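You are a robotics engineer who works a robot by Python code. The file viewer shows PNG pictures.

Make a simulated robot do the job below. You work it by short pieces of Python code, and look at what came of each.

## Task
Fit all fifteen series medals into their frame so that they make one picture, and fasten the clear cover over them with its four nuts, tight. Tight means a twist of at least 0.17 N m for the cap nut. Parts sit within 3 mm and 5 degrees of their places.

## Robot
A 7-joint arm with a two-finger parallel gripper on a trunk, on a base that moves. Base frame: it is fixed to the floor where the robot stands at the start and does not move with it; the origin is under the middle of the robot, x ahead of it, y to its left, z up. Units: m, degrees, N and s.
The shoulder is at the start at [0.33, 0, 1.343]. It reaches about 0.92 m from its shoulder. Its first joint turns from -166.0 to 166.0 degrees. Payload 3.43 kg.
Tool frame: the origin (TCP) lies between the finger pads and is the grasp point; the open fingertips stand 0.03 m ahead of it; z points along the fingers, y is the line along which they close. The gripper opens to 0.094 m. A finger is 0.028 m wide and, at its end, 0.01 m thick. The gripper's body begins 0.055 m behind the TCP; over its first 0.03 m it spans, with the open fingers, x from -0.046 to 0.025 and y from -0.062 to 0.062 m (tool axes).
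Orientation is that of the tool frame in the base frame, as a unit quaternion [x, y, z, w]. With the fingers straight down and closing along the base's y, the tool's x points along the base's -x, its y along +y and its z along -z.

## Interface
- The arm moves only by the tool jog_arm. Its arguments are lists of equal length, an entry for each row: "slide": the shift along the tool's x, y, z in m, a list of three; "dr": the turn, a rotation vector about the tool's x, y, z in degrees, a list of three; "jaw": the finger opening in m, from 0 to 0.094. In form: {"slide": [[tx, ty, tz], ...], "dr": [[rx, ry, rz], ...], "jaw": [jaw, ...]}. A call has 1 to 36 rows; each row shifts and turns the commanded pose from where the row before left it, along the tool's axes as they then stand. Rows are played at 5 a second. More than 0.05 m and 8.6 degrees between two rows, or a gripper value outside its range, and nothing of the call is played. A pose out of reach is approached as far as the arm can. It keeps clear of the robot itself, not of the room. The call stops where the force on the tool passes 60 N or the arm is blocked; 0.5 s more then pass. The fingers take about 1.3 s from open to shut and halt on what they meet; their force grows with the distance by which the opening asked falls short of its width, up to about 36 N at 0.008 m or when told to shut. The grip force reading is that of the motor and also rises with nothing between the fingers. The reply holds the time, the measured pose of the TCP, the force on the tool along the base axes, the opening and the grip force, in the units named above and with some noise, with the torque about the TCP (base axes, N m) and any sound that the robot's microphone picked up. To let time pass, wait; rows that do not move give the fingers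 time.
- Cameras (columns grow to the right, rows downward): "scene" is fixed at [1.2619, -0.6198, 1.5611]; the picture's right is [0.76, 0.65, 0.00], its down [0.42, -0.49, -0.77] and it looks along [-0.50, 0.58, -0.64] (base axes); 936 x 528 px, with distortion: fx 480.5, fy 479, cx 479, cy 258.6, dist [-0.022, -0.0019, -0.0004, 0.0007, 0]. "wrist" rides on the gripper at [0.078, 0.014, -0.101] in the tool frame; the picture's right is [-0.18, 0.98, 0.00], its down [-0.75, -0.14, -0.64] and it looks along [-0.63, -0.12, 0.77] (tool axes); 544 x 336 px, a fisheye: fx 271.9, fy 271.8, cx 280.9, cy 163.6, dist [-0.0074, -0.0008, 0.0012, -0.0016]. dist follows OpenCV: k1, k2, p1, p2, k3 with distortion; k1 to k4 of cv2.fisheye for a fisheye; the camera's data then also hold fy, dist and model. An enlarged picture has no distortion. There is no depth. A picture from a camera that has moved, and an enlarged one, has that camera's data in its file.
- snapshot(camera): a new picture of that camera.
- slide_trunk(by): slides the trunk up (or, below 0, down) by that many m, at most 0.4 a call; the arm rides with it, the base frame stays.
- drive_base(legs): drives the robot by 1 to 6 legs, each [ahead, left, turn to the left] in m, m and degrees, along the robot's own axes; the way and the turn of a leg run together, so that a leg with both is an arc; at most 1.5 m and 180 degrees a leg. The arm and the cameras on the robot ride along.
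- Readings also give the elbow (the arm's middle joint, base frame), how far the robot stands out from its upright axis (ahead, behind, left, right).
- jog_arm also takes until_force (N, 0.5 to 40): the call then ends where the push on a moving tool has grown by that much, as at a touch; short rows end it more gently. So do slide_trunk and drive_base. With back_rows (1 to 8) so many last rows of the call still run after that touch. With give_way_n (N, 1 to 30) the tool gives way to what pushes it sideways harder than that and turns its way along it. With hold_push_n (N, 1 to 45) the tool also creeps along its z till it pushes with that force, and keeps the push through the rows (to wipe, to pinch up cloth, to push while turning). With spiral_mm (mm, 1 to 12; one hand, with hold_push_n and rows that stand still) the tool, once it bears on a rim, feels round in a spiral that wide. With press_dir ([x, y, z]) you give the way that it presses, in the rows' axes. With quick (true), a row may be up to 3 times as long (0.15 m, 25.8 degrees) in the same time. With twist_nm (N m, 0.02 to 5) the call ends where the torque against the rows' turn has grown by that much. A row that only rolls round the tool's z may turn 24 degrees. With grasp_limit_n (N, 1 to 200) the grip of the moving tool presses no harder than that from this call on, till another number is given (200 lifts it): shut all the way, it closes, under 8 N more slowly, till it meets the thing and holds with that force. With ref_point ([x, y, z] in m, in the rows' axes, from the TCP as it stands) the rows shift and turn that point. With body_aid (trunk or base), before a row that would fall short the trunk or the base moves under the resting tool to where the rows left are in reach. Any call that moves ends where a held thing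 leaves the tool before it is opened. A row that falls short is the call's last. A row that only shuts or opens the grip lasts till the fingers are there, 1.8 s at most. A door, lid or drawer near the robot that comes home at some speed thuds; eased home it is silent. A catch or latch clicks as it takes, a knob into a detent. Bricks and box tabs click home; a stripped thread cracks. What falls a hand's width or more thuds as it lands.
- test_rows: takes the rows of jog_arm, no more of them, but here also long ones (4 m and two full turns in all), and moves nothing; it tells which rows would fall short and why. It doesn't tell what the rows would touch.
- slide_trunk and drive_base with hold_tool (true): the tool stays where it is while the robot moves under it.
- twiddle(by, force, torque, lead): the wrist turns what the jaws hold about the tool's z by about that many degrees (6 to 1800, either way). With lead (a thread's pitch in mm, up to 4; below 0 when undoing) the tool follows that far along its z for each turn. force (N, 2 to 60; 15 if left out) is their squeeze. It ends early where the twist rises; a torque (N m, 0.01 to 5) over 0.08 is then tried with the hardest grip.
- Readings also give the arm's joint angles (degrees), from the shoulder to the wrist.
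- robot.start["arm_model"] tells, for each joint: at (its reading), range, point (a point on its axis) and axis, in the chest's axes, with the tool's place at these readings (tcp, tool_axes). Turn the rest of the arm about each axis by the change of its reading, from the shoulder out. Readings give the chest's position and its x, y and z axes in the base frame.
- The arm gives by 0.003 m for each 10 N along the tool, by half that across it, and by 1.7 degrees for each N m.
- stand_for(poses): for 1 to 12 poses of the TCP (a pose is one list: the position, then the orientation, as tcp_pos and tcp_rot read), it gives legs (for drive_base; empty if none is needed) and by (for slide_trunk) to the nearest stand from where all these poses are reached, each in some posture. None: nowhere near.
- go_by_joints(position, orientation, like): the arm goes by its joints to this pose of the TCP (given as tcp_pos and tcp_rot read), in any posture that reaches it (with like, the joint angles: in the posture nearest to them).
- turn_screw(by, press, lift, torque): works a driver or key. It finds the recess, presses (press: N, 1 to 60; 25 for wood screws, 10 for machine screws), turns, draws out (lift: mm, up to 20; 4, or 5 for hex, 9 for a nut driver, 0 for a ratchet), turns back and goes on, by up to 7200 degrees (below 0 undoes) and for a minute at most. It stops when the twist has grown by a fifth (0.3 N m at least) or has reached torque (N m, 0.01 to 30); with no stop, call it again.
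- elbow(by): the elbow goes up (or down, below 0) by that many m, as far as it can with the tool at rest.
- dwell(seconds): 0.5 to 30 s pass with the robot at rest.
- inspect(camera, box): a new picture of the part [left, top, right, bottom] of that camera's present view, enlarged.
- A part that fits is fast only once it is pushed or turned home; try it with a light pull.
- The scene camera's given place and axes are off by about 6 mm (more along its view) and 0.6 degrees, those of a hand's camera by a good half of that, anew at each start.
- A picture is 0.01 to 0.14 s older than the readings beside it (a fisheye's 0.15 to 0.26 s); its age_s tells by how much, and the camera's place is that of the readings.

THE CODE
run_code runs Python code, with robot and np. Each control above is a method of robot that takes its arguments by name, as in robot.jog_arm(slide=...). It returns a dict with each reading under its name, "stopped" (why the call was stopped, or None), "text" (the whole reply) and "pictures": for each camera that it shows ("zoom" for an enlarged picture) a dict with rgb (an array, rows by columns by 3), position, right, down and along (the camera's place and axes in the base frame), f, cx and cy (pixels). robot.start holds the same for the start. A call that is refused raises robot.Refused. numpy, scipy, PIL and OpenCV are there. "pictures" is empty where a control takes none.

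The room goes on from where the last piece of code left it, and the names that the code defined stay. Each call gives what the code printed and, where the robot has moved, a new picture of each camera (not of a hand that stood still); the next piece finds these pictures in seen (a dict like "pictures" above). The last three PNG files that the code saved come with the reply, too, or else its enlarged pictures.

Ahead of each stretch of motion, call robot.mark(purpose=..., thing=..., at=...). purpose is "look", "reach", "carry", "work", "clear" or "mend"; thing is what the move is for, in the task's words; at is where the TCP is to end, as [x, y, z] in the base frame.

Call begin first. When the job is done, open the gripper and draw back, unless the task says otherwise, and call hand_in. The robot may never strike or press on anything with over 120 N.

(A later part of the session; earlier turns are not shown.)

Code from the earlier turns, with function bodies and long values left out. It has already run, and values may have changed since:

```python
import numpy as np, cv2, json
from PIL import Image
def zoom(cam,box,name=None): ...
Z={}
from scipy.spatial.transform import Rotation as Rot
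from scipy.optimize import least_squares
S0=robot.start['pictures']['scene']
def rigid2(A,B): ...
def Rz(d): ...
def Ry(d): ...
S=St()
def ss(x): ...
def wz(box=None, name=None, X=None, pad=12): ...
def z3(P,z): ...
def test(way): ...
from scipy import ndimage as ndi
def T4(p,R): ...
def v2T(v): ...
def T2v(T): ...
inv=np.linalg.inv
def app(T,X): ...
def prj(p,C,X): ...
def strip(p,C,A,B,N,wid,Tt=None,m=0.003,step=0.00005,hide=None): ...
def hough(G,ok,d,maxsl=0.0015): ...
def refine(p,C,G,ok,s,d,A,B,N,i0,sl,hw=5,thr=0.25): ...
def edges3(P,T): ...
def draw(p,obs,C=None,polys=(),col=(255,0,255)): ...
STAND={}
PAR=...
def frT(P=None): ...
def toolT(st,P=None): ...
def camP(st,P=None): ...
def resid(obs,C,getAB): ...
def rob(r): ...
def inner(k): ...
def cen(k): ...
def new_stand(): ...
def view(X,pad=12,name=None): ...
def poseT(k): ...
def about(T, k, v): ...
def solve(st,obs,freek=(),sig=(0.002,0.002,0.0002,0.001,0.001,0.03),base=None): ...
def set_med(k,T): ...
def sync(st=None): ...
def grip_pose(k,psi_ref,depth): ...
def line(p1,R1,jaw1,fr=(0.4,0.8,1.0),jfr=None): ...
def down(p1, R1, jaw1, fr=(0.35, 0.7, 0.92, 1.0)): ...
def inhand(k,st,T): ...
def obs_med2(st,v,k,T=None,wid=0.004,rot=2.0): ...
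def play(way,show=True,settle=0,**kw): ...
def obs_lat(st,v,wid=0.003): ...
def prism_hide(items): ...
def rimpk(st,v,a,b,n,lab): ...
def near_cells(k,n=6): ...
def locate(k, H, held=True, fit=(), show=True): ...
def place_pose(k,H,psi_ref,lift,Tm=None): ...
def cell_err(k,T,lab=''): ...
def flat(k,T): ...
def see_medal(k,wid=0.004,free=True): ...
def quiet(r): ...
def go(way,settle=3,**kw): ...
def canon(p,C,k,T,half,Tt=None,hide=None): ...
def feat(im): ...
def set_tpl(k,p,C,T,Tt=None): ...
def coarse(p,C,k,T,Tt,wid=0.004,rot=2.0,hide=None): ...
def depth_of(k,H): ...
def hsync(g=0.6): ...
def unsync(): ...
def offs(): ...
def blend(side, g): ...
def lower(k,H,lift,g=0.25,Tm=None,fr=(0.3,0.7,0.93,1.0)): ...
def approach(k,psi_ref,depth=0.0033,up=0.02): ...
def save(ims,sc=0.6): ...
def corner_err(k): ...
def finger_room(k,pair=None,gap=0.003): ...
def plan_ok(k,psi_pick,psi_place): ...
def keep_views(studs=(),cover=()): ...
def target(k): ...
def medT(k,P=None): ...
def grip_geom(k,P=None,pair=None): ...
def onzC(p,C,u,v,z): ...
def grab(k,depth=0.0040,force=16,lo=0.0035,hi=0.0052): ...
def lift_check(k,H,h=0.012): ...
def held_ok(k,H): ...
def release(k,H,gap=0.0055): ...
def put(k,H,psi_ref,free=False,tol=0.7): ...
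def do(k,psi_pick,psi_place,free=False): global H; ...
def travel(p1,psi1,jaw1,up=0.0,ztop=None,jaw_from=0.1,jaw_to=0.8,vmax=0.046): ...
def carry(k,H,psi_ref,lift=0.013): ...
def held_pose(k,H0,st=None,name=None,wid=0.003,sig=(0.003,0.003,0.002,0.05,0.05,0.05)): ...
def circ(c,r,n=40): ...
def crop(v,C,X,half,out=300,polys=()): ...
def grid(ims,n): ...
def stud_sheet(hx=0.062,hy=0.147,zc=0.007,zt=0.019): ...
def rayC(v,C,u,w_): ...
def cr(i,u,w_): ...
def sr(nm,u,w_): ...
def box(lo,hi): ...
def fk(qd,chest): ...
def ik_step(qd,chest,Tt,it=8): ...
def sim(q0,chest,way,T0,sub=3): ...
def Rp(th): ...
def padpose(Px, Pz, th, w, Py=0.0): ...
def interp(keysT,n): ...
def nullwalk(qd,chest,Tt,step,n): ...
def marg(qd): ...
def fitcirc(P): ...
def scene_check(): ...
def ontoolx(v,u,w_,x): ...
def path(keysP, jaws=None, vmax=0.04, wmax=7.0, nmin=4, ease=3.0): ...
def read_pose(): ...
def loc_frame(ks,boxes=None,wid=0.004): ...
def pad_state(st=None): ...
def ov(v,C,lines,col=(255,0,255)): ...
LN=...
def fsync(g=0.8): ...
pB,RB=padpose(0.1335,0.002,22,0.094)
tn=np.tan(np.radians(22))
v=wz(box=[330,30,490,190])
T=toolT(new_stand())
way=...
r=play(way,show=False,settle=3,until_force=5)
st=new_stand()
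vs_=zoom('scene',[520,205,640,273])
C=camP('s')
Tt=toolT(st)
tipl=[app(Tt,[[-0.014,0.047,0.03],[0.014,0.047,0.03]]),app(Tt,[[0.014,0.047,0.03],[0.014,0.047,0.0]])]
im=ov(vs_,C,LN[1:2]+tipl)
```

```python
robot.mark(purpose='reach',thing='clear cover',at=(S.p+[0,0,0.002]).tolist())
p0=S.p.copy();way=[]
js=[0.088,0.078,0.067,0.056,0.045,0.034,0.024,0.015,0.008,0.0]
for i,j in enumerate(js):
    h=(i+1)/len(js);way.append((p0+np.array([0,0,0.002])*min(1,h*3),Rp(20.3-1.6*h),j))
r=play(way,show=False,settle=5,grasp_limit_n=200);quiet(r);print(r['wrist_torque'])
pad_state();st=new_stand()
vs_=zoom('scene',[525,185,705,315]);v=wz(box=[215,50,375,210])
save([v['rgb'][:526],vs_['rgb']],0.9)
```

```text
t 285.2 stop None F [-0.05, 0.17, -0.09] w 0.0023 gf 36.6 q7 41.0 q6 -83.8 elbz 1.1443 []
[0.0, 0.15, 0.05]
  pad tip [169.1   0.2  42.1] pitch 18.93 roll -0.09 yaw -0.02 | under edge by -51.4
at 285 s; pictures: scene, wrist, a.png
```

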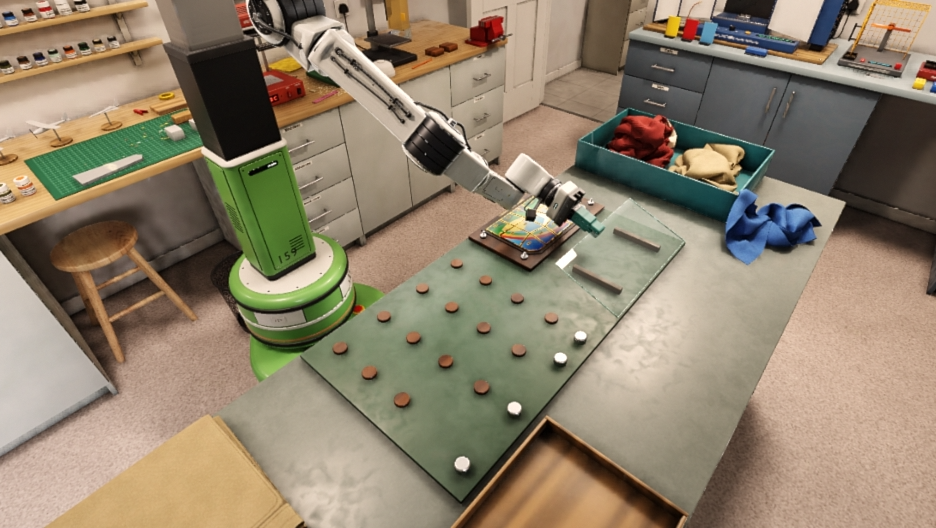

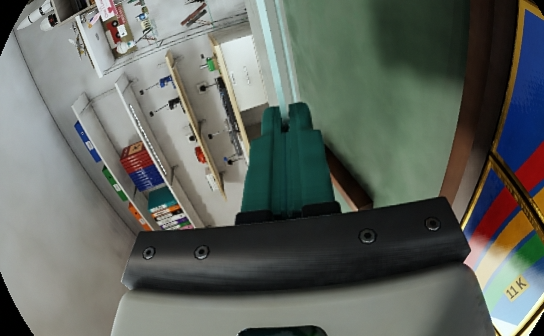

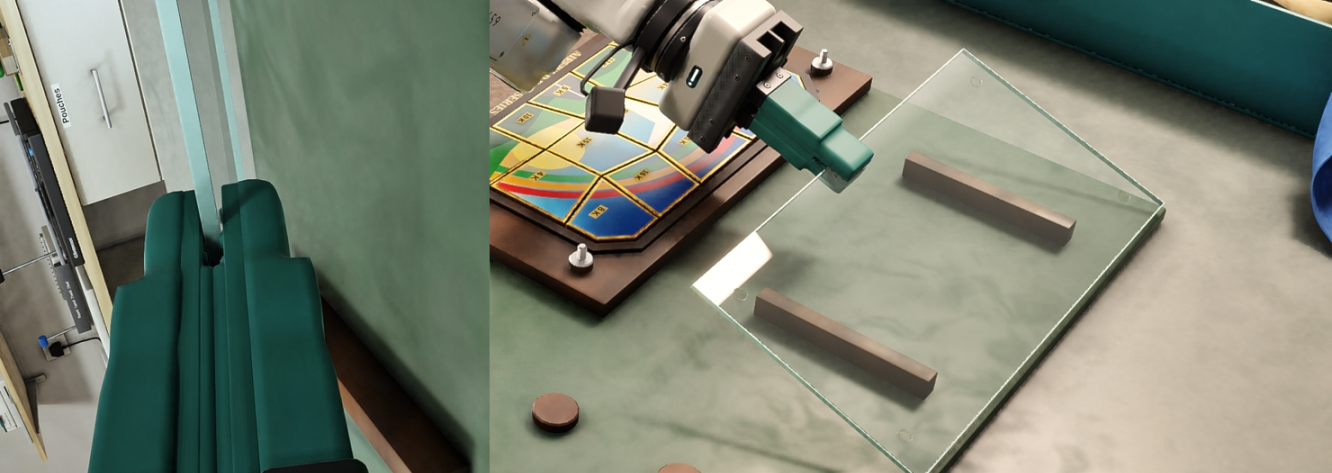

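```python
CH=np.array([0.0845,0.1674]);HOLE=np.array([[sx*0.062,sy*0.1478] for sx in(-1,1) for sy in(-1,1)])
def cov_poly(): return np.array([[-1,-1],[-1,1],[1,1],[1,-1]])*CH
def find_white(p,C,A,B,N,wid,Tt=None,k=20):
    s,d,X,im,ok=strip(p,C,A,B,N,wid+0.0022,Tt,m=0.005)
    g=ndi.gaussian_filter1d(im[...,0]*0.5+im[...,1]*0.25+im[...,2]*0.25,3,axis=1)
    G=np.zeros_like(g);G[:,k:-k]=np.minimum(g[:,k:-k]-np.maximum(g[:,:-2*k],g[:,2*k:]),60)+0.05*(g[:,k:-k]-0.5*(g[:,:-2*k]+g[:,2*k:]))
    b,bs=hough(G,ok,d,min(0.002,wid));i=b.argmax()
    if b[i]<4: return None
    return refine(p,C,G,ok,s,d,A,B,N,i,bs[i],hw=9)
def cover_obs(T,views,wid,Tt=None):
    obs=[];C=camP('s')
    for i,(A,B,N) in enumerate(edges3(cov_poly(),T)):
        n=4 if i%2==0 else 2
        for j in range(n):
            a,b=A+(B-A)*j/n,A+(B-A)*(j+1)/n
            v=min(views,key=lambda v:np.abs((prj(v,C,np.array([a,b]))-[468,263])/[468,263]).max());v['w']=S.r['gripper_width']
            o=find_white(v,C,a,b,N,wid,Tt)
            if o is not None: obs.append(('s',('C',i),o,v['f']))
    return obs
def cover_fit(T0,obs,sig,extra=None,T_prior=None):
    X=z3(cov_poly(),0);Tp=T0 if T_prior is None else T_prior
    def f(x,sp=False):
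        T=Tp@v2T(x);r=resid(obs,camP('s'),lambda ft:app(T,X[[ft[1],(ft[1]+1)%4]]))
        return (r,T) if sp else np.r_[rob(r),x/np.array(sig),extra(T) if extra else []]
    sol=least_squares(f,T2v(inv(Tp)@T0),x_scale=0.001);r,T=f(sol.x,True);return T,r,np.sqrt(np.diag(inv(sol.jac.T@sol.jac)))
def sviews(T):
    C=camP('s');p=dict(S0);out=[]
    K=np.array([[p['f'],0,p['cx']],[0,p['fy'],p['cy']],[0,0,1]])
    for yy in(-0.09,0.09):
        c=(app(T,[0,yy,0])-C[:3,3])@C[:3,:3];uv=cv2.projectPoints(c[None],np.zeros(3),np.zeros(3),K,p['dist'])[0].ravel()
        out.append(zoom('scene',[uv[0]-78,uv[1]-44,uv[0]+78,uv[1]+44]))
    return out
Tc0=frT()@T4([0.2228,0.0003,0.0042],np.eye(3))
o=cover_obs(Tc0,[Z['sc']],0.002);T,r,sd=cover_fit(Tc0,o,[0.003,0.003,0.0001,0.0005,0.0005,0.01]);print('rest',len(o),(T2v(inv(frT())@T)*1000).round(2),r.mean(1).round(1))
HC=T4([0,-0.0015,0.03-0.015+0.0845],np.array([[0,-1.,0],[0,0,-1],[1,0,0]]))   # cover (top face) in the tool
def cover_now(HC,wid=0.005,sig=(0.003,0.003,0.0007,0.004,0.03,0.02)):
    st=new_stand();Tt=toolT(st);T0=Tt@HC;vs=sviews(T0);T=T0;Gp=T4([-0.077,0,0],np.eye(3))
    for wd in(wid,0.0015):
        o=cover_obs(T,vs,wd,Tt)
        def ex(Tx): return T2v(inv(T0@Gp)@Tx@Gp)/np.array(sig)
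        T,r,sd=cover_fit(T,o,[1,1,1,9,9,9],ex)
    E=inv(frT())@T;Hn=inv(Tt)@T;g=app(Hn,[-CH[0],0,0]);rv=np.degrees(Rot.from_matrix(E[:3,:3]).as_rotvec())
    print('  cover obs',len(o),'med %.1f max %.1f'%(np.median(abs(r)),abs(r).max()),'centre',(E[:3,3]*1000).round(1),'rot',rv.round(2),'| in hand: depth %.1f side %.1f y %.1f droop %.2f yaw %.2f'%((0.03-g[2])*1e3,g[0]*1e3,g[1]*1e3,np.degrees(Hn[1,0]),np.degrees(Hn[0,0])),'sd',(sd*1000).round(1))
    ims=[draw(v,[],camP('s'),[app(T,z3(cov_poly(),0))]+[app(T,circ([*h,0],0.0045)) for h in HOLE]) for v in vs]
    return T,Hn,ims,vs
T,HC,ims,vs=cover_now(HC)
robot.mark(purpose='carry',thing='clear cover',at=padpose(-0.0695,0.017,3,0.0023)[0].tolist())
fsync(0.8);way=path([padpose(0.163,0.056,13,0.0023),padpose(0.135,0.078,3,0.0023)],[0,0],vmax=0.012,wmax=3.0);print(len(way),test(way))
r=go(way,settle=4);print(r['wrist_torque'],r['joint angles']);pad_state()
T,HC,ims,vs=cover_now(HC);save(ims,0.8)
```

```text
rest 12 [222.8   0.3   4.2  -0.    0.   -0. ] [-0.9 -0.8 -0.6 -0.5 -0.4 -0.3  0.7  0.8  0.9  1.   1.7  1.8]
  cover obs 12 med 0.9 max 2.4 centre [2.357e+02 2.000e-01 2.200e+01] rot [ 0.1  18.93 -0.03] | in hand: depth 15.0 side 0.0 y -1.5 droop -0.00 yaw 0.00 sd [0.1 0.7 0.6 1.3 4.2 1.1]
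9 every row is in reach
t 287.9 stop None F [-0.06, 0.26, -2.33] w 0.0023 gf 36.1 q7 38.9 q6 -94.9 elbz 1.1056 []
[0.01, 0.2, 0.05] [-6.6, 52.5, -123.1, 69.2, -24.4, -94.9, 38.9]
  pad tip [135.   -0.6  76.9] pitch 2.82 roll 0.13 yaw -0.02 | under edge by -75.5
  cover obs 12 med 0.8 max 1.9 centre [204.5  -0.6  76.1] rot [-0.13  2.82 -0.01] | in hand: depth 15.0 side 0.0 y -1.5 droop -0.00 yaw 0.00 sd [0.3 0.9 0.7 1.2 2.8 1.1]
at 288 s; pictures: scene, wrist, a.png
```

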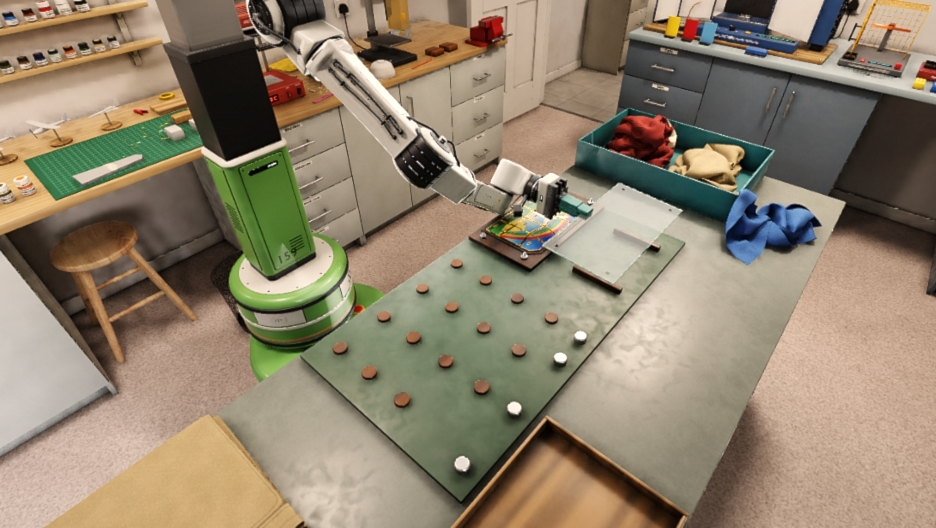

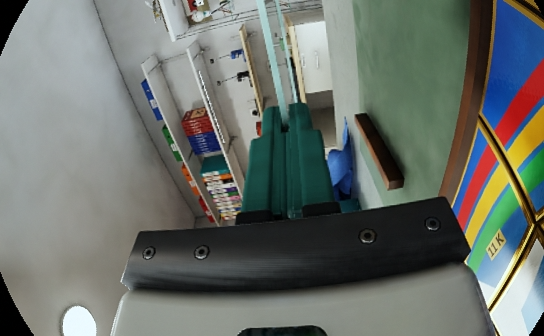

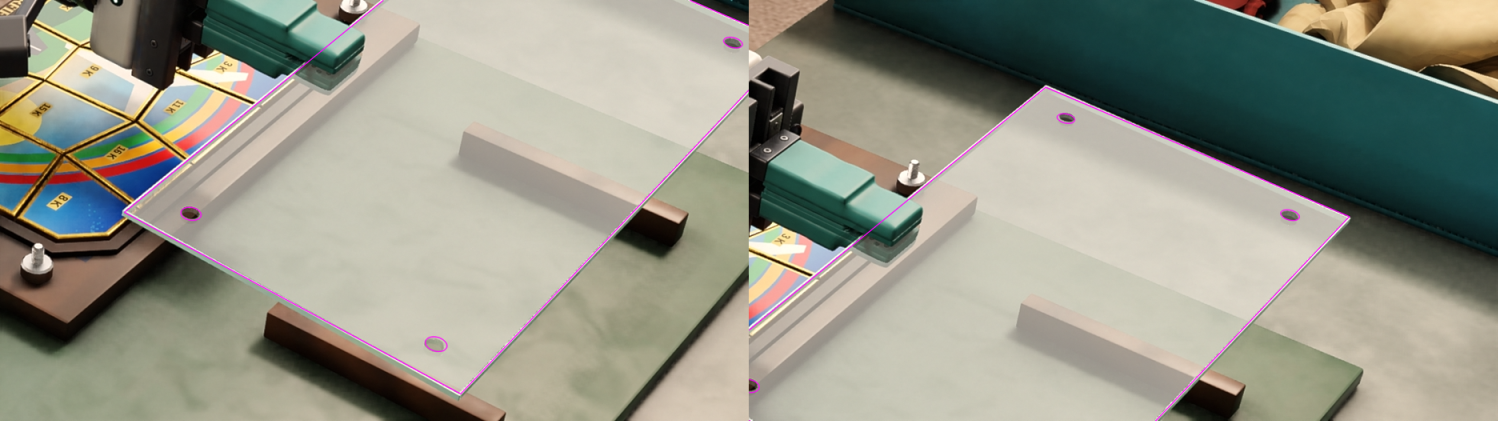

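```python
def cover_fit(T0,obs,sig,extra=None,T_prior=None):
    X=z3(cov_poly(),0);Tp=T0 if T_prior is None else T_prior
    def f(x,sp=False):
        T=Tp@v2T(x);r=resid(obs,camP('s'),lambda ft:app(T,X[[ft[1],(ft[1]+1)%4]]))
        return (r,T) if sp else np.r_[rob(r),x/np.array(sig),extra(T) if extra else []]
    sol=least_squares(f,np.zeros(6),x_scale=0.001);r,T=f(sol.x,True);return T,r,np.sqrt(np.diag(inv(sol.jac.T@sol.jac)))
o=cover_obs(Tc0,[Z['sc']],0.002);T,r,sd=cover_fit(Tc0,o,[0.003,0.003,0.0001,0.0005,0.0005,0.01]);print('rest',len(o),(T2v(inv(frT())@T)*1000).round(2),r.mean(1).round(1))
T,HC,ims,vs=cover_now(HC)
st=new_stand();C=camP(st);Tb=T@T4([0,0,-0.003],np.eye(3))
def cov_lines(T): 
    X=app(T,z3(cov_poly(),0));return [(X[i],X[(i+1)%4]) for i in range(4)]
v=wz(box=[235,0,335,100]);v2=wz(box=[240,150,340,250])
hole=crop(vs[0],camP('s'),app(T,[*HOLE[2],0]),0.012,544,[app(T,circ([*HOLE[2],0],0.0045))])[0]
save([ov(v,C,cov_lines(T)+cov_lines(Tb)),hole],0.9)
```

```text
rest 12 [222.44   1.03   4.19  -0.23  -0.    -0.32] [-0.   0.   0.   0.1  0.4  0.5  0.1  0.   0.  -0.   0.3  0.3]
  cover obs 12 med 0.1 max 0.4 centre [ 2.042e+02 -1.000e-01  7.560e+01] rot [-0.16  3.35 -0.09] | in hand: depth 15.4 side -0.6 y -1.8 droop 0.52 yaw 0.07 sd [0.3 0.8 0.6 1.1 2.5 1.1]
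at 288 s; pictures: a.png
```

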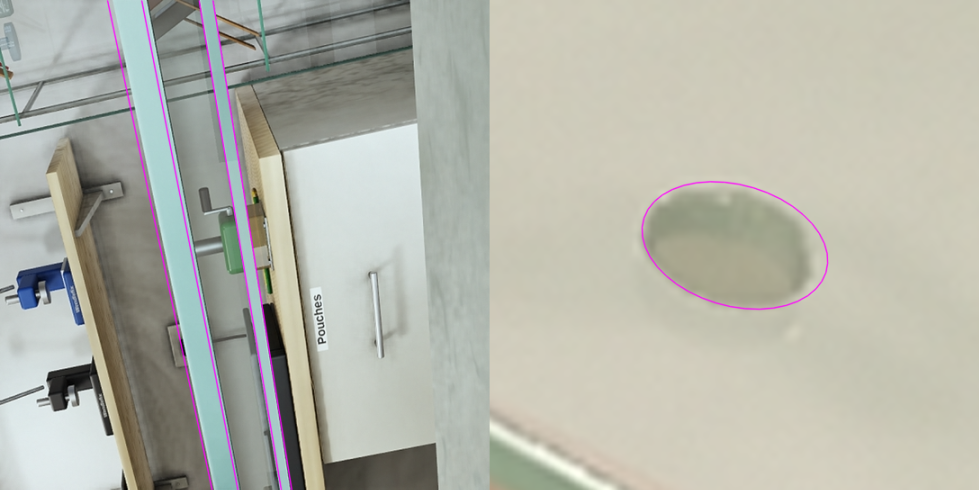

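```python
fsync(0.7);W0=0.0023
way=path([padpose(-0.052,0.075,3.5,W0),padpose(-0.0692,0.055,3.5,W0),padpose(-0.0692,0.034,3.5,W0)],[0,0,0],vmax=0.02,wmax=3.0,ease=4);print(len(way))
tt=test(way+[(*padpose(-0.0692,0.016,3.5,W0),0),(*padpose(-0.11,0.016,3.5,0.012),0)]);print(tt)
if 'every row' in tt:
    r=go(way,settle=4);print(r['wrist_torque'],r['joint angles'],r['elbow']);pad_state()
    T,HC2,ims,vs=cover_now(HC);save(ims,0.8)
```

```text
16
every row is in reach
t 292.0 stop None F [0.23, -0.23, -2.04] w 0.0023 gf 35.9 q7 22.5 q6 -97.7 elbz 0.9933 []
[-0.01, 0.18, -0.03] [0.4, 17.9, -106.5, 72.4, -64.6, -97.7, 22.5] [0.4512, -0.0759, 0.9933]
  pad tip [-68.9  -1.4  34.4] pitch 3.57 roll 0.12 yaw 0.06 | under edge by -20.3
  cover obs 12 med 0.4 max 5.2 centre [ 0.9 -0.6 32.4] rot [-0.15  4.25 -0.1 ] | in hand: depth 14.6 side -1.0 y -2.2 droop 0.68 yaw 0.16 sd [0.5 0.8 0.7 1.3 2.4 1.5]
at 292 s; pictures: scene, wrist, a.png
```

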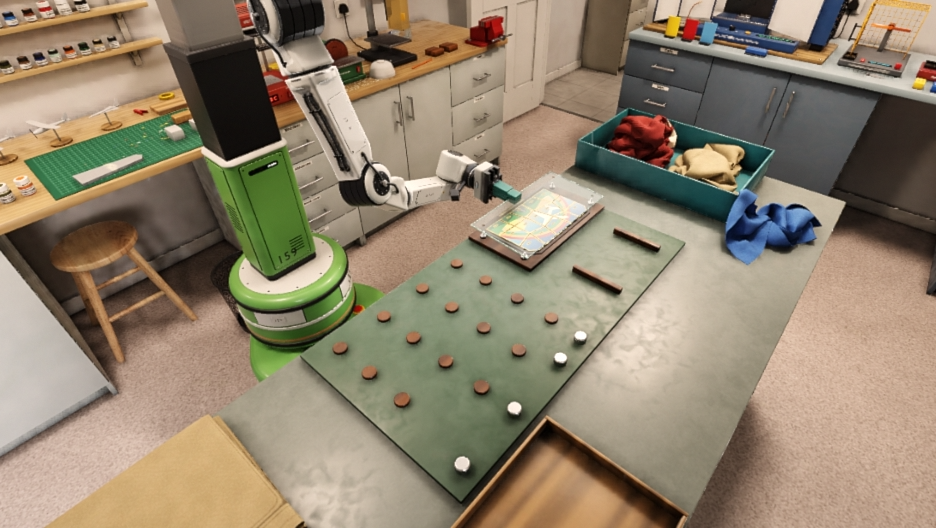

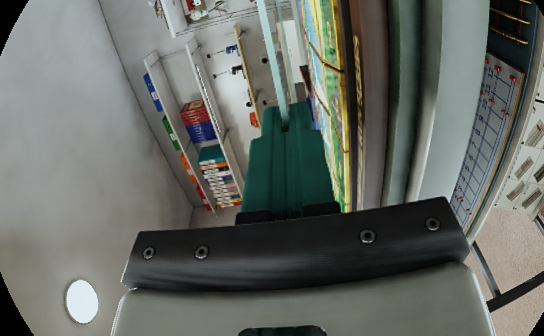

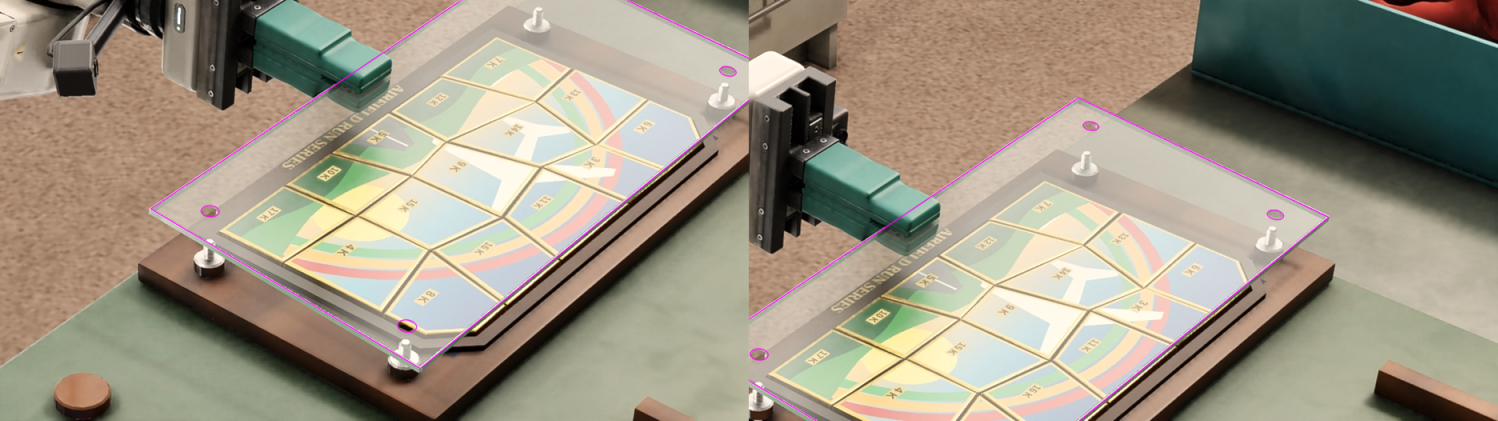

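```python
STUD=HOLE.copy()
def wrist_z(show=False):
    # height of the hand over the frame from the rim's and the board's near edges
    st=new_stand();v=wz(box=[255,20,405,170]);v['w']=S.r['gripper_width'];C=camP(st);F=frT();out=[]
    for lab,X,z in(('rim',-0.0833,0.0036),('board',-0.0945,0.0)):
        A,B=app(F,[[X,-0.055,z],[X,-0.005,z]]);s,d,Xs,im,ok=strip(v,C,A,B,np.array([0,0,1.]),0.004,toolT(st))
        g=ok.all(1);G=np.linalg.norm(ndi.gaussian_filter1d(np.median(im[g],0),2,axis=0,order=1),axis=1)
        print('  ',lab,[(round(float(d[i])*1e3,2),round(float(G[i]),1)) for i in range(3,len(d)-3) if G[i]==G[max(0,i-6):i+7].max() and G[i]>0.4])
    return v,[app(F,[[X,-0.1,z],[X,0.1,z]]) for X,z in((-0.0833,0.0036),(-0.0945,0),(-0.0945,-0.014),(-0.0737,0.0062))]
def hole_sheet(T,half=0.016,out=400):
    ims=[];C=camP('s');S.crops=[]
    for h,sd in zip(HOLE,STUD):
        X=(app(T,[*h,0])+app(frT(),[*sd,0.016]))/2;c=(X-C[:3,3])@C[:3,:3];uv=[S0['cx']+S0['f']*c[0]/c[2],S0['cy']+S0['fy']*c[1]/c[2]]
        v=zoom('scene',[uv[0]-70,uv[1]-40,uv[0]+70,uv[1]+40])
        im,A=crop(v,C,X,half,out,[app(T,circ([*h,0],0.0052)),app(frT(),circ([*sd,0.0182],0.0017))]);ims.append(im);S.crops.append((v,A))
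    return np.hstack(ims)
v,ln=wrist_z();st=new_stand();Tw=toolT(st)@HC
Image.fromarray(ov(v,camP(st),ln+cov_lines(Tw@T4([0,0,-0.003],np.eye(3))))).save('b.png')
Image.fromarray(hole_sheet(T)).save('a.png')
```

```text
rim [(-2.2, 0.4), (-1.6, 0.6), (-0.6, 1.0), (0.05, 6.9), (0.95, 1.8), (1.85, 5.1), (3.05, 13.4), (3.85, 4.0)]
   board [(-2.65, 0.4), (-1.3, 1.3), (-0.65, 11.4), (0.9, 26.0), (1.7, 11.1), (2.1, 9.5), (2.8, 21.7)]
at 292 s; pictures: b.png, a.png
```

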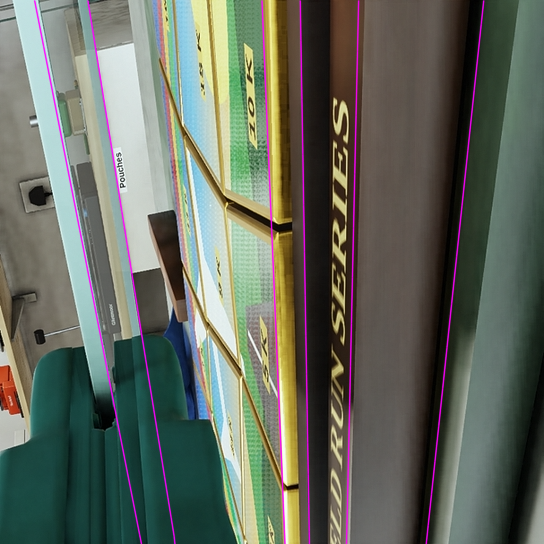

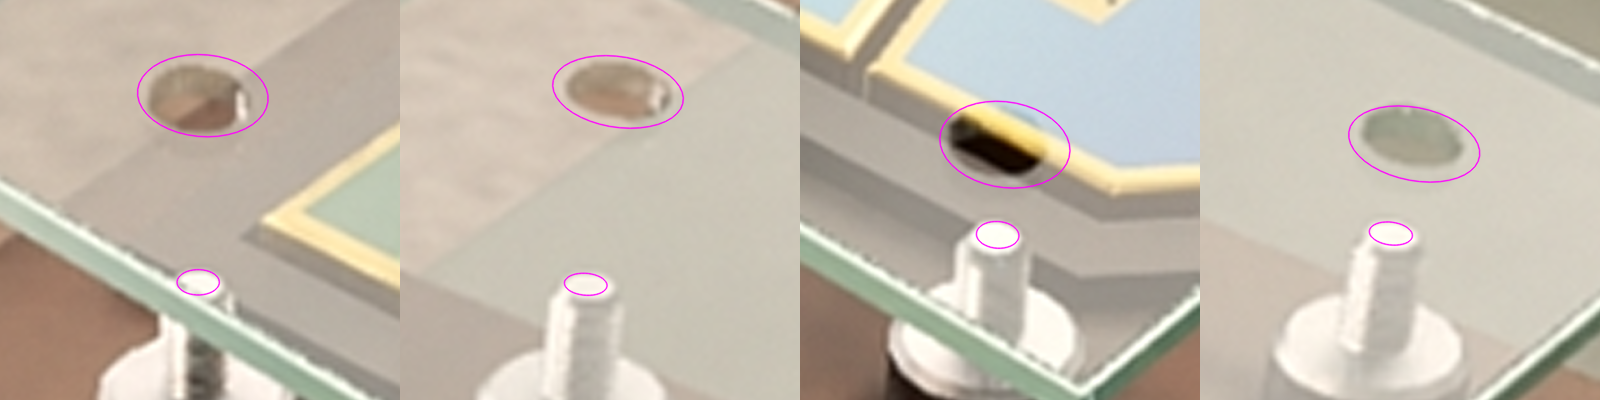

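```python
def hc_model(depth=0.0151,side=0.0,yw=0.0,y=-0.00145,droop=0.42):
    G=T4([side,y,0.03-depth],np.array([[0,-1.,0],[0,0,-1],[1,0,0]]));return G@T4([0,0,0],Rz(yw)@Ry(droop))@T4([CH[0],0,0],np.eye(3))
def holes_from(picks,out=400):
    st=new_stand();Tw=toolT(st)@hc_model();P=[];n=Tw[:3,2]
    for i,(uv,(v,A)) in enumerate(zip(picks,S.crops)):
        x=(np.array(uv,float)-[out*i,0]-A[:,2])/A[0,0];o,d=rayC(v,camP('s'),*x);X=o+d*((Tw[:3,3]-o)@n)/(d@n);P.append(app(inv(frT()),X))
    P=np.array(P);print('hole - stud',((P[:,:2]-STUD)*1000).round(2).tolist(),'z',(P[:,2]*1000).round(1))
    th,t,e=rigid2(HOLE,P[:,:2]);print('cover off',(t*1000).round(2),'yaw %.3f'%np.degrees(th),'rms %.2f'%(e*1000));return P,th,t
P,th,t=holes_from([(198,97),(617,90),(999,143),(1412,138)])
print((inv(frT())@toolT(new_stand())@hc_model()).round(4))
```

```text
hole - stud [[0.16, -0.16], [0.71, 0.49], [0.02, -0.71], [0.49, -0.09]] z [36.7 36.  28.1 27.4]
cover off [ 0.35 -0.12] yaw -0.123 rms 0.37
[[ 9.976e-01 -1.200e-03  6.960e-02  5.000e-04]
 [ 1.100e-03  1.000e+00  2.100e-03 -1.300e-03]
 [-6.960e-02 -2.000e-03  9.976e-01  3.210e-02]
 [ 0.000e+00  0.000e+00  0.000e+00  1.000e+00]]
at 292 s; pictures: none, as the robot has not moved
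```

```python
Fr=frT()[:3,:3]
def slide_to(dv,fr=(0.25,0.6,0.88,1.0),jaw=None,dR=None,**kw):
    way=line(S.p+Fr@np.array(dv),S.R if dR is None else dR@S.R,S.jaw if jaw is None else jaw,fr)
    r=play(way,show=False,settle=3,**kw);quiet(r);print('  torque',r['wrist_torque']);return r
r=slide_to([-0.0003,0.0002,-0.0052],until_force=2.5)
pad_state();v,ln=wrist_z();Tw=toolT(new_stand())@hc_model()
Image.fromarray(hole_sheet(Tw,0.012)).save('a.png')
```

```text
t 293.6 stop None F [0.05, 0.21, -1.87] w 0.0023 gf 35.9 q7 23.3 q6 -97.4 elbz 0.9917 []
  torque [0.01, 0.21, 0.01]
  pad tip [-68.6  -0.6  30.3] pitch 3.56 roll 0.09 yaw 0.02 | under edge by -16.2
   rim [(-3.6, 20.8), (-2.1, 0.5), (-0.45, 0.8), (0.4, 9.1), (1.8, 7.2), (3.5, 6.7)]
   board [(-1.4, 1.5), (-0.3, 6.9), (1.15, 21.2), (1.85, 11.7), (2.8, 18.5)]
at 294 s; pictures: scene, wrist, a.png
```

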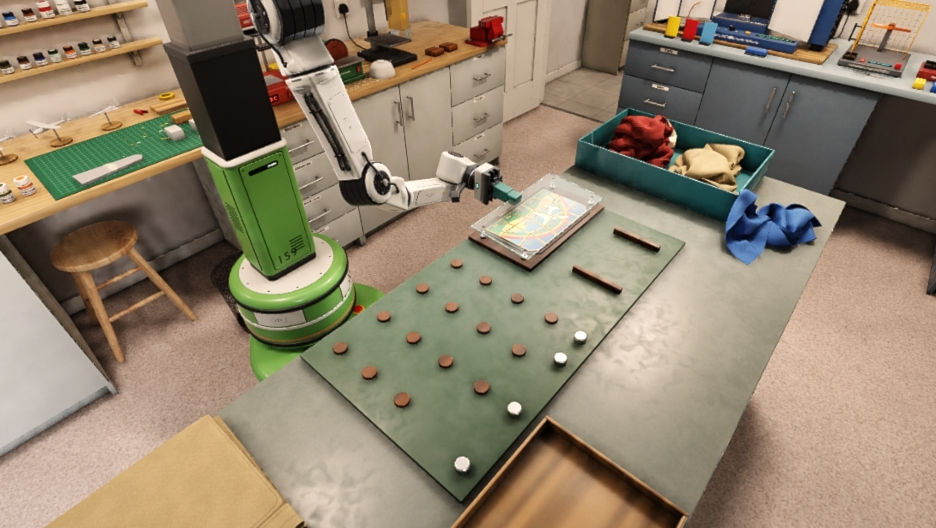

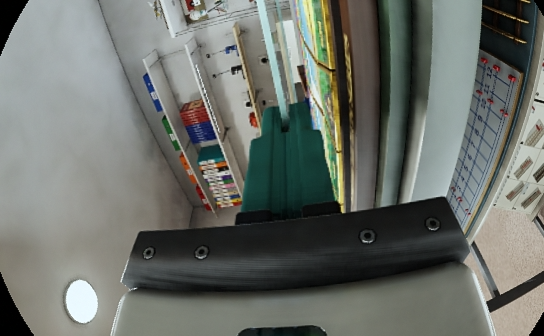

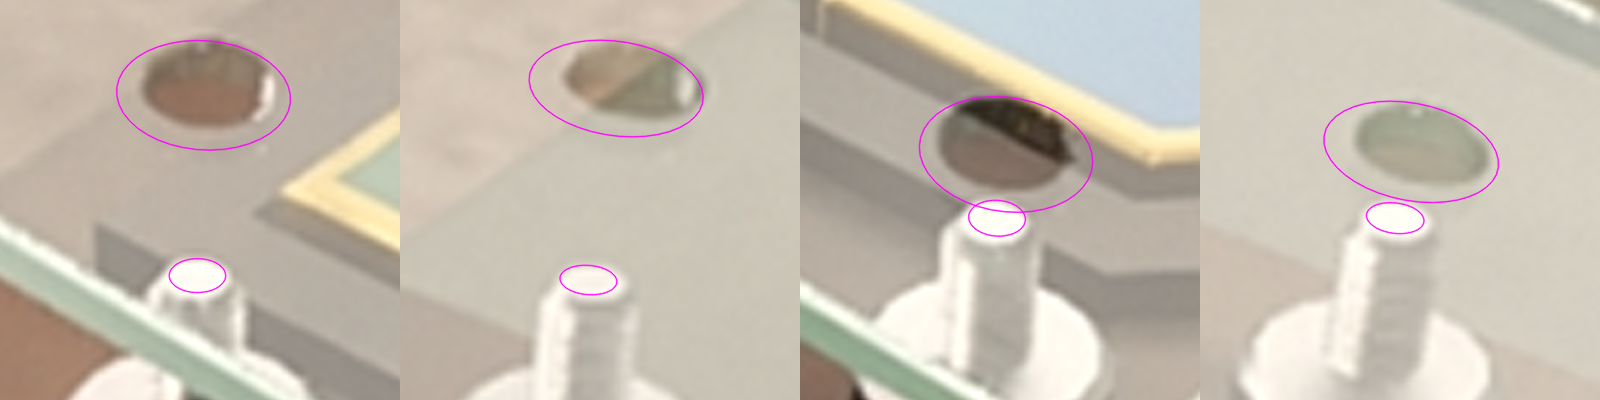

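```python
def shift_stand(dz):
    st=new_stand();T=toolT(st);T[2,3]+=dz;PAR['s%d'%st]=T2v(inv(STAND[st]['T'])@T)
shift_stand(-0.00035)
P,th,t=holes_from([(208,83),(632,80),(1006,144),(1422,145)])
off=(P[2:,:2]-STUD[2:]).mean(0)*0.6+(P[:2,:2]-STUD[:2]).mean(0)*0.4;print(off*1000)
if np.abs(off).max()<0.0016:
    c=-0.8*off
    way=[(S.p+Fr@np.array([c[0]*g,c[1]*g,-z]),S.R,0.0) for g,z in((0.8,0.0008),(1,0.002),(1,0.004),(1,0.0065),(1,0.009),(1,0.0112),(1,0.0124))]
    r=play(way,show=False,settle=3,until_force=3);quiet(r);print(r['wrist_torque'])
    pad_state();v,ln=wrist_z();Tw=toolT(new_stand())@hc_model()
    Image.fromarray(hole_sheet(Tw,0.012)).save('a.png')
```

```text
hole - stud [[0.21, 0.77], [0.79, 1.28], [-0.04, 0.49], [0.49, 0.96]] z [32.2 31.7 23.6 23.1]
cover off [0.36 0.88] yaw -0.112 rms 0.28
[0.33494397 0.84675509]
t 295.8 stop None F [0.13, 0.23, -1.74] w 0.0023 gf 36.6 q7 25.4 q6 -96.9 elbz 0.9924 []
[0.0, 0.19, 0.06]
  pad tip [-69.7  -0.   17.3] pitch 3.53 roll 0.13 yaw 0.15 | under edge by -3.3
   rim [(-2.7, 0.4), (-1.95, 0.5), (-1.1, 0.6), (-0.45, 15.8), (0.25, 10.1), (1.25, 4.5), (2.05, 21.8), (3.45, 5.0)]
   board [(-3.3, 0.4), (-1.8, 0.6), (-1.1, 5.6), (-0.55, 1.2), (0.05, 15.8), (1.1, 18.6), (2.35, 0.5), (3.0, 0.5), (3.85, 0.6)]
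at 296 s; pictures: scene, wrist, a.png
```

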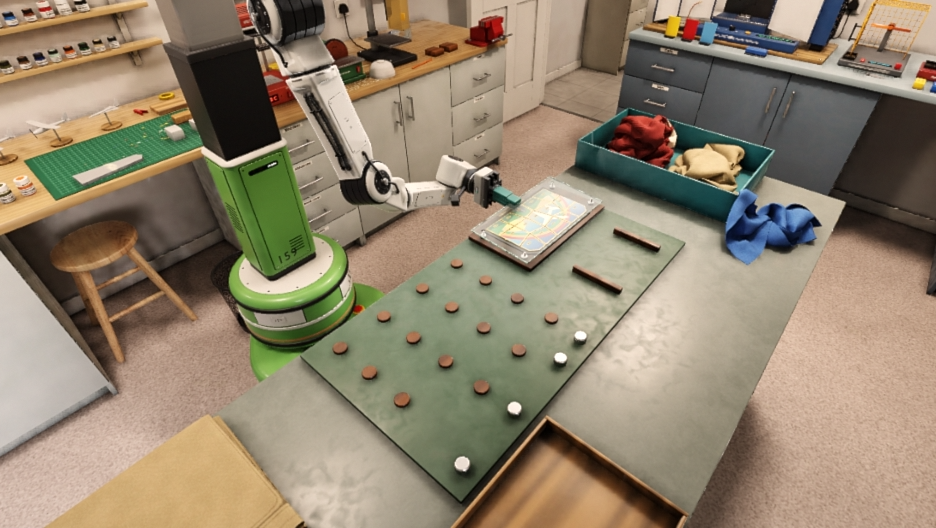

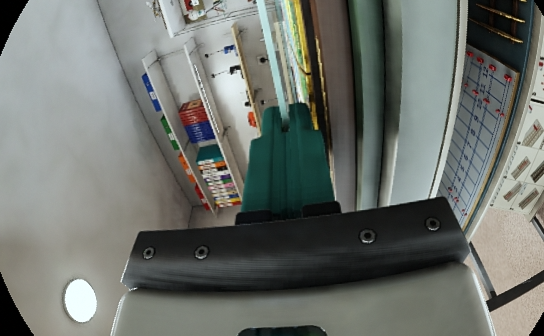

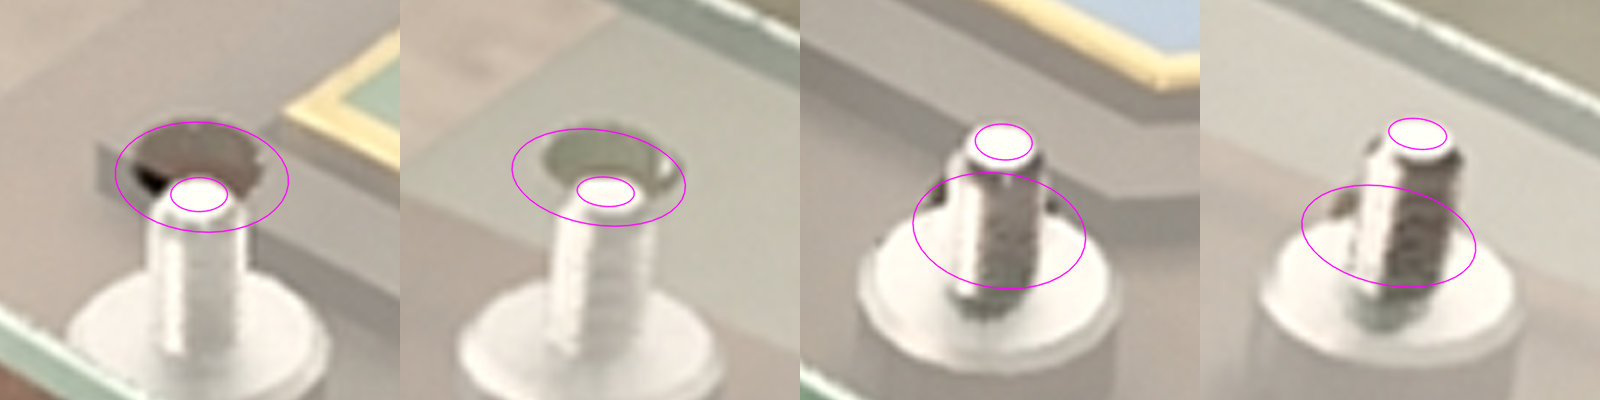

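```python
robot.mark(purpose='clear',thing='clear cover',at=padpose(-0.12,0.016,3.5,0.0065)[0].tolist())
r=play([(S.p+[0,0,0.0005],S.R,0.0062)],show=False,settle=4);quiet(r);print(r['wrist_torque'])
pad_state();v,ln=wrist_z()
Tw=frT()@T4([0,0,0.0143],Ry(3.6))
Image.fromarray(hole_sheet(Tw,0.012,300)).save('a.png')
```

```text
t 297.0 stop None F [0.98, 0.6, -0.32] w 0.007 gf 0.1 q7 25.3 q6 -96.9 elbz 0.9922 []
[0.04, 0.0, 0.04]
  pad tip [-70.4  -0.4  16.2] pitch 3.52 roll 0.08 yaw 0.15 | under edge by -2.2
   rim [(-3.65, 19.6), (-1.55, 0.6), (0.05, 14.8), (0.75, 7.6), (1.8, 7.7), (2.5, 17.4)]
   board [(-2.1, 0.7), (-0.6, 11.0), (0.55, 16.5), (1.6, 18.0), (2.85, 0.4), (3.5, 0.7)]
at 297 s; pictures: scene, wrist, a.png
```

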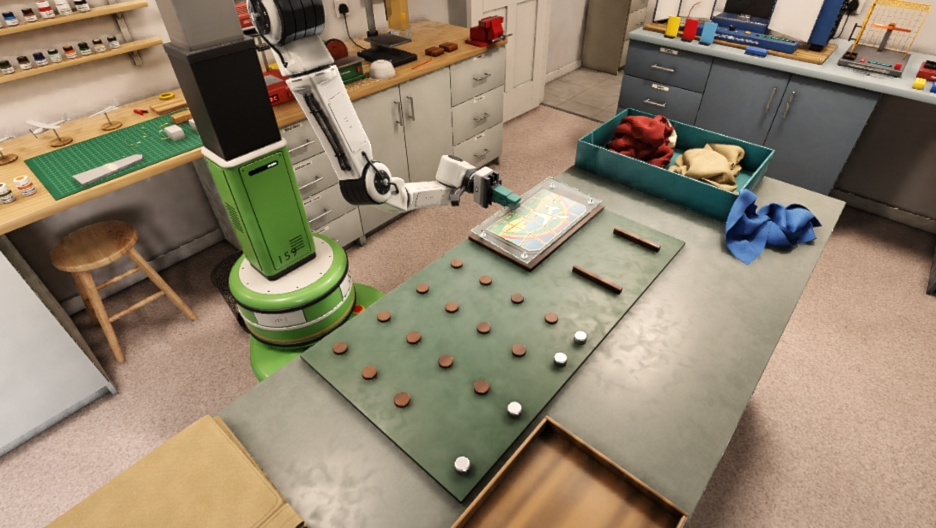

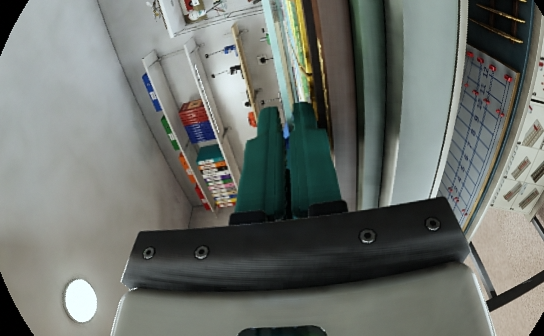

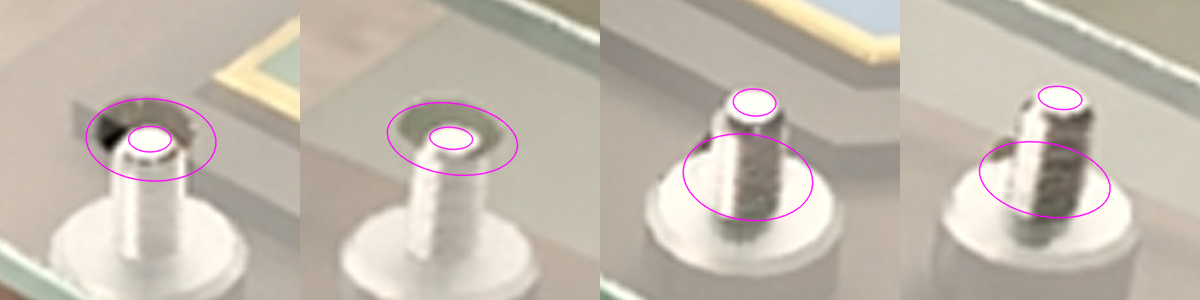

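```python
p0=S.p.copy()
way=[(p0+Fr@np.array([dx,0,dz])/1000,S.R,0.007) for dx,dz in((-1,0.2),(-3,0.2),(-5.5,0.1),(-8,-0.8),(-10,-1.6),(-12,-1.8),(-14,-1.8),(-16,-1.8),(-18,-1.8),(-21,-1.8),(-27,-1.5),(-36,-0.5),(-42,0))]
way=[(p,R,0.0062) for p,R,j in way]
r=play(way,show=False,settle=3,until_force=6);quiet(r);print(r['text'].split('\n')[-2:])
pad_state();v,ln=wrist_z()
Tw=frT()@T4([0,0,0.0103],np.eye(3))
Image.fromarray(hole_sheet(Tw,0.012,300)).save('a.png');Image.fromarray(ov(v,camP(new_stand()),cov_lines(Tw)[:1]+cov_lines(Tw@T4([0,0,-0.003],np.eye(3)))[:1])).save('b.png')
```

```text
t 300.6 stop None F [-0.1, 0.2, -0.09] w 0.007 gf 0.1 q7 24.6 q6 -100.4 elbz 0.9831 []
['chest position: [0.3499, -0.111, 1.3478]', 'chest axes: [[1.0, -0.0039, -0.0001], [0.0039, 1.0, -0.0001], [0.0001, 0.0001, 1.0]]']
  pad tip [-111.4   -1.5   15.9] pitch 3.57 roll 0.11 yaw 0.16 | under edge by 0.9
   rim [(-3.85, 16.2), (-1.85, 0.9), (-1.3, 0.9), (-0.3, 13.1), (0.25, 5.7), (1.25, 8.5), (2.0, 7.6), (2.5, 9.2), (3.35, 5.2)]
   board [(-1.8, 0.8), (-1.0, 2.7), (0.15, 8.7), (0.9, 19.6), (2.9, 1.0), (3.35, 1.0)]
at 301 s; pictures: scene, wrist, a.png, b.png
```

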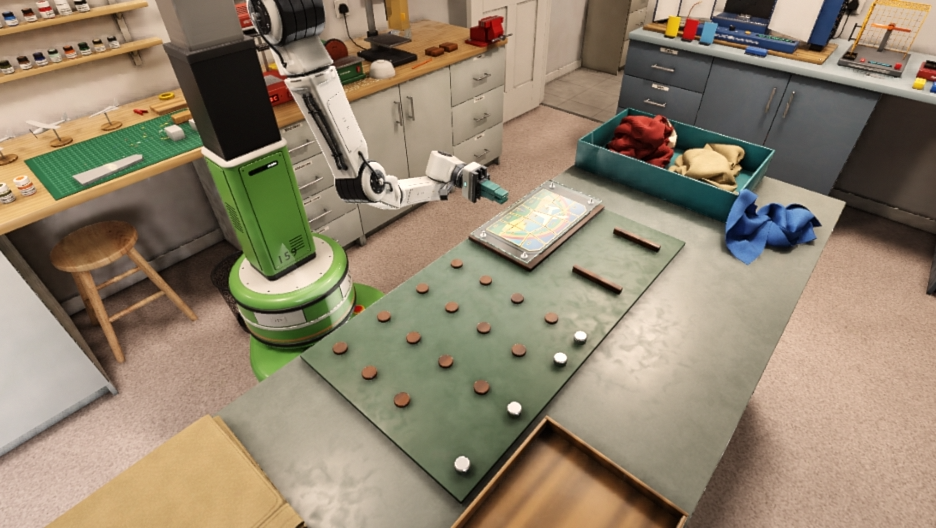

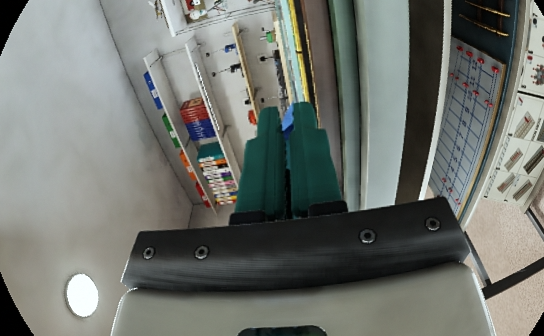

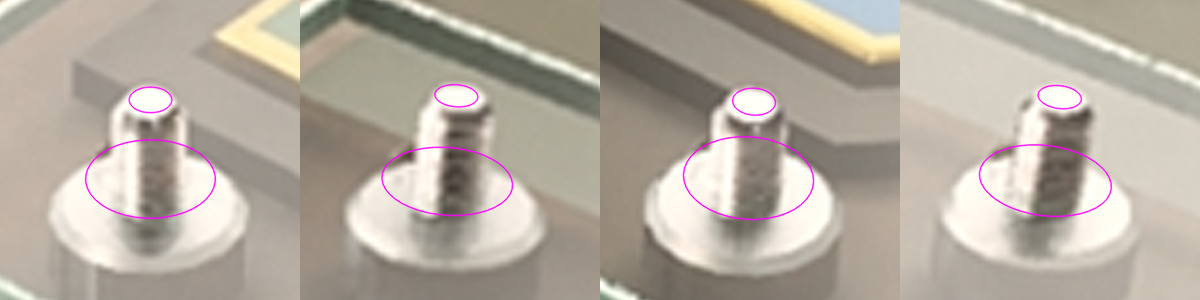

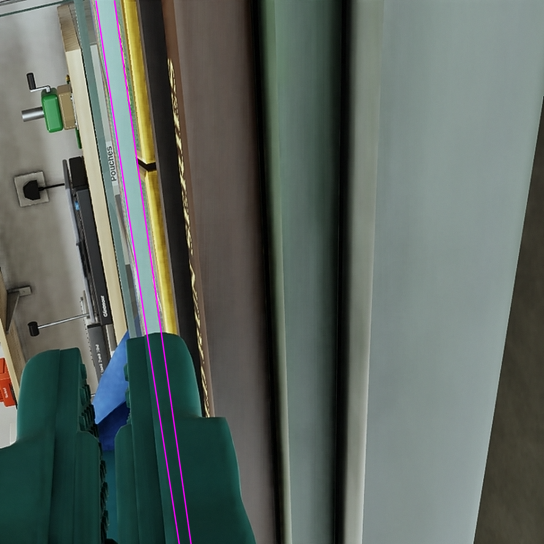

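```python
def rayF(p,C,u,v):
    x,y=(u-p['cx'])/p['f'],(v-p['cy'])/p['fy'];td=np.hypot(x,y);k=p['dist'];t=td
    for _ in range(20): t=td/(1+k[0]*t**2+k[1]*t**4+k[2]*t**6+k[3]*t**8)
    return C[:3,3],C[:3,:3]@np.array([np.sin(t)*x/td,np.sin(t)*y/td,np.cos(t)])
p=STAND[104]['snap'];C=camP(104)
for uv in[(422,2),(440,22),(470,29),(505,22)]:
    o,d=rayF(p,C,*uv);print(uv,[(o+d*(z-o[2])/d[2]).round(2).tolist() for z in(0.05,0.25)])
C=camP('s');NV=[];ims=[]
for uv in[(580,336),(560,358),(514,408),(462,463)]:
    v=zoom('scene',[uv[0]-70,uv[1]-40,uv[0]+70,uv[1]+40]);NV.append(v);X=onzC(v,C,468,263,0.840);print(X.round(4))
    im,A=crop(v,C,X,0.02,400);ims.append(im);v['A']=A
Image.fromarray(np.hstack(ims)).save('a.png')
Image.fromarray(cv2.resize(p['rgb'][:100,380:],None,fx=4,fy=4,interpolation=cv2.INTER_CUBIC)).save('b.png')
```

```text
(422, 2) [[0.19, 0.21, 0.05], [0.29, 0.17, 0.25]]
(440, 22) [[0.12, 0.29, 0.05], [0.23, 0.24, 0.25]]
(470, 29) [[-0.03, 0.32, 0.05], [0.12, 0.26, 0.25]]
(505, 22) [[-0.23, 0.28, 0.05], [-0.04, 0.23, 0.25]]
[ 1.007  -0.0239  0.84  ]
[ 1.007  -0.0946  0.84  ]
[ 1.0063 -0.235   0.84  ]
[ 1.0041 -0.365   0.84  ]
at 301 s; pictures: a.png, b.png
```

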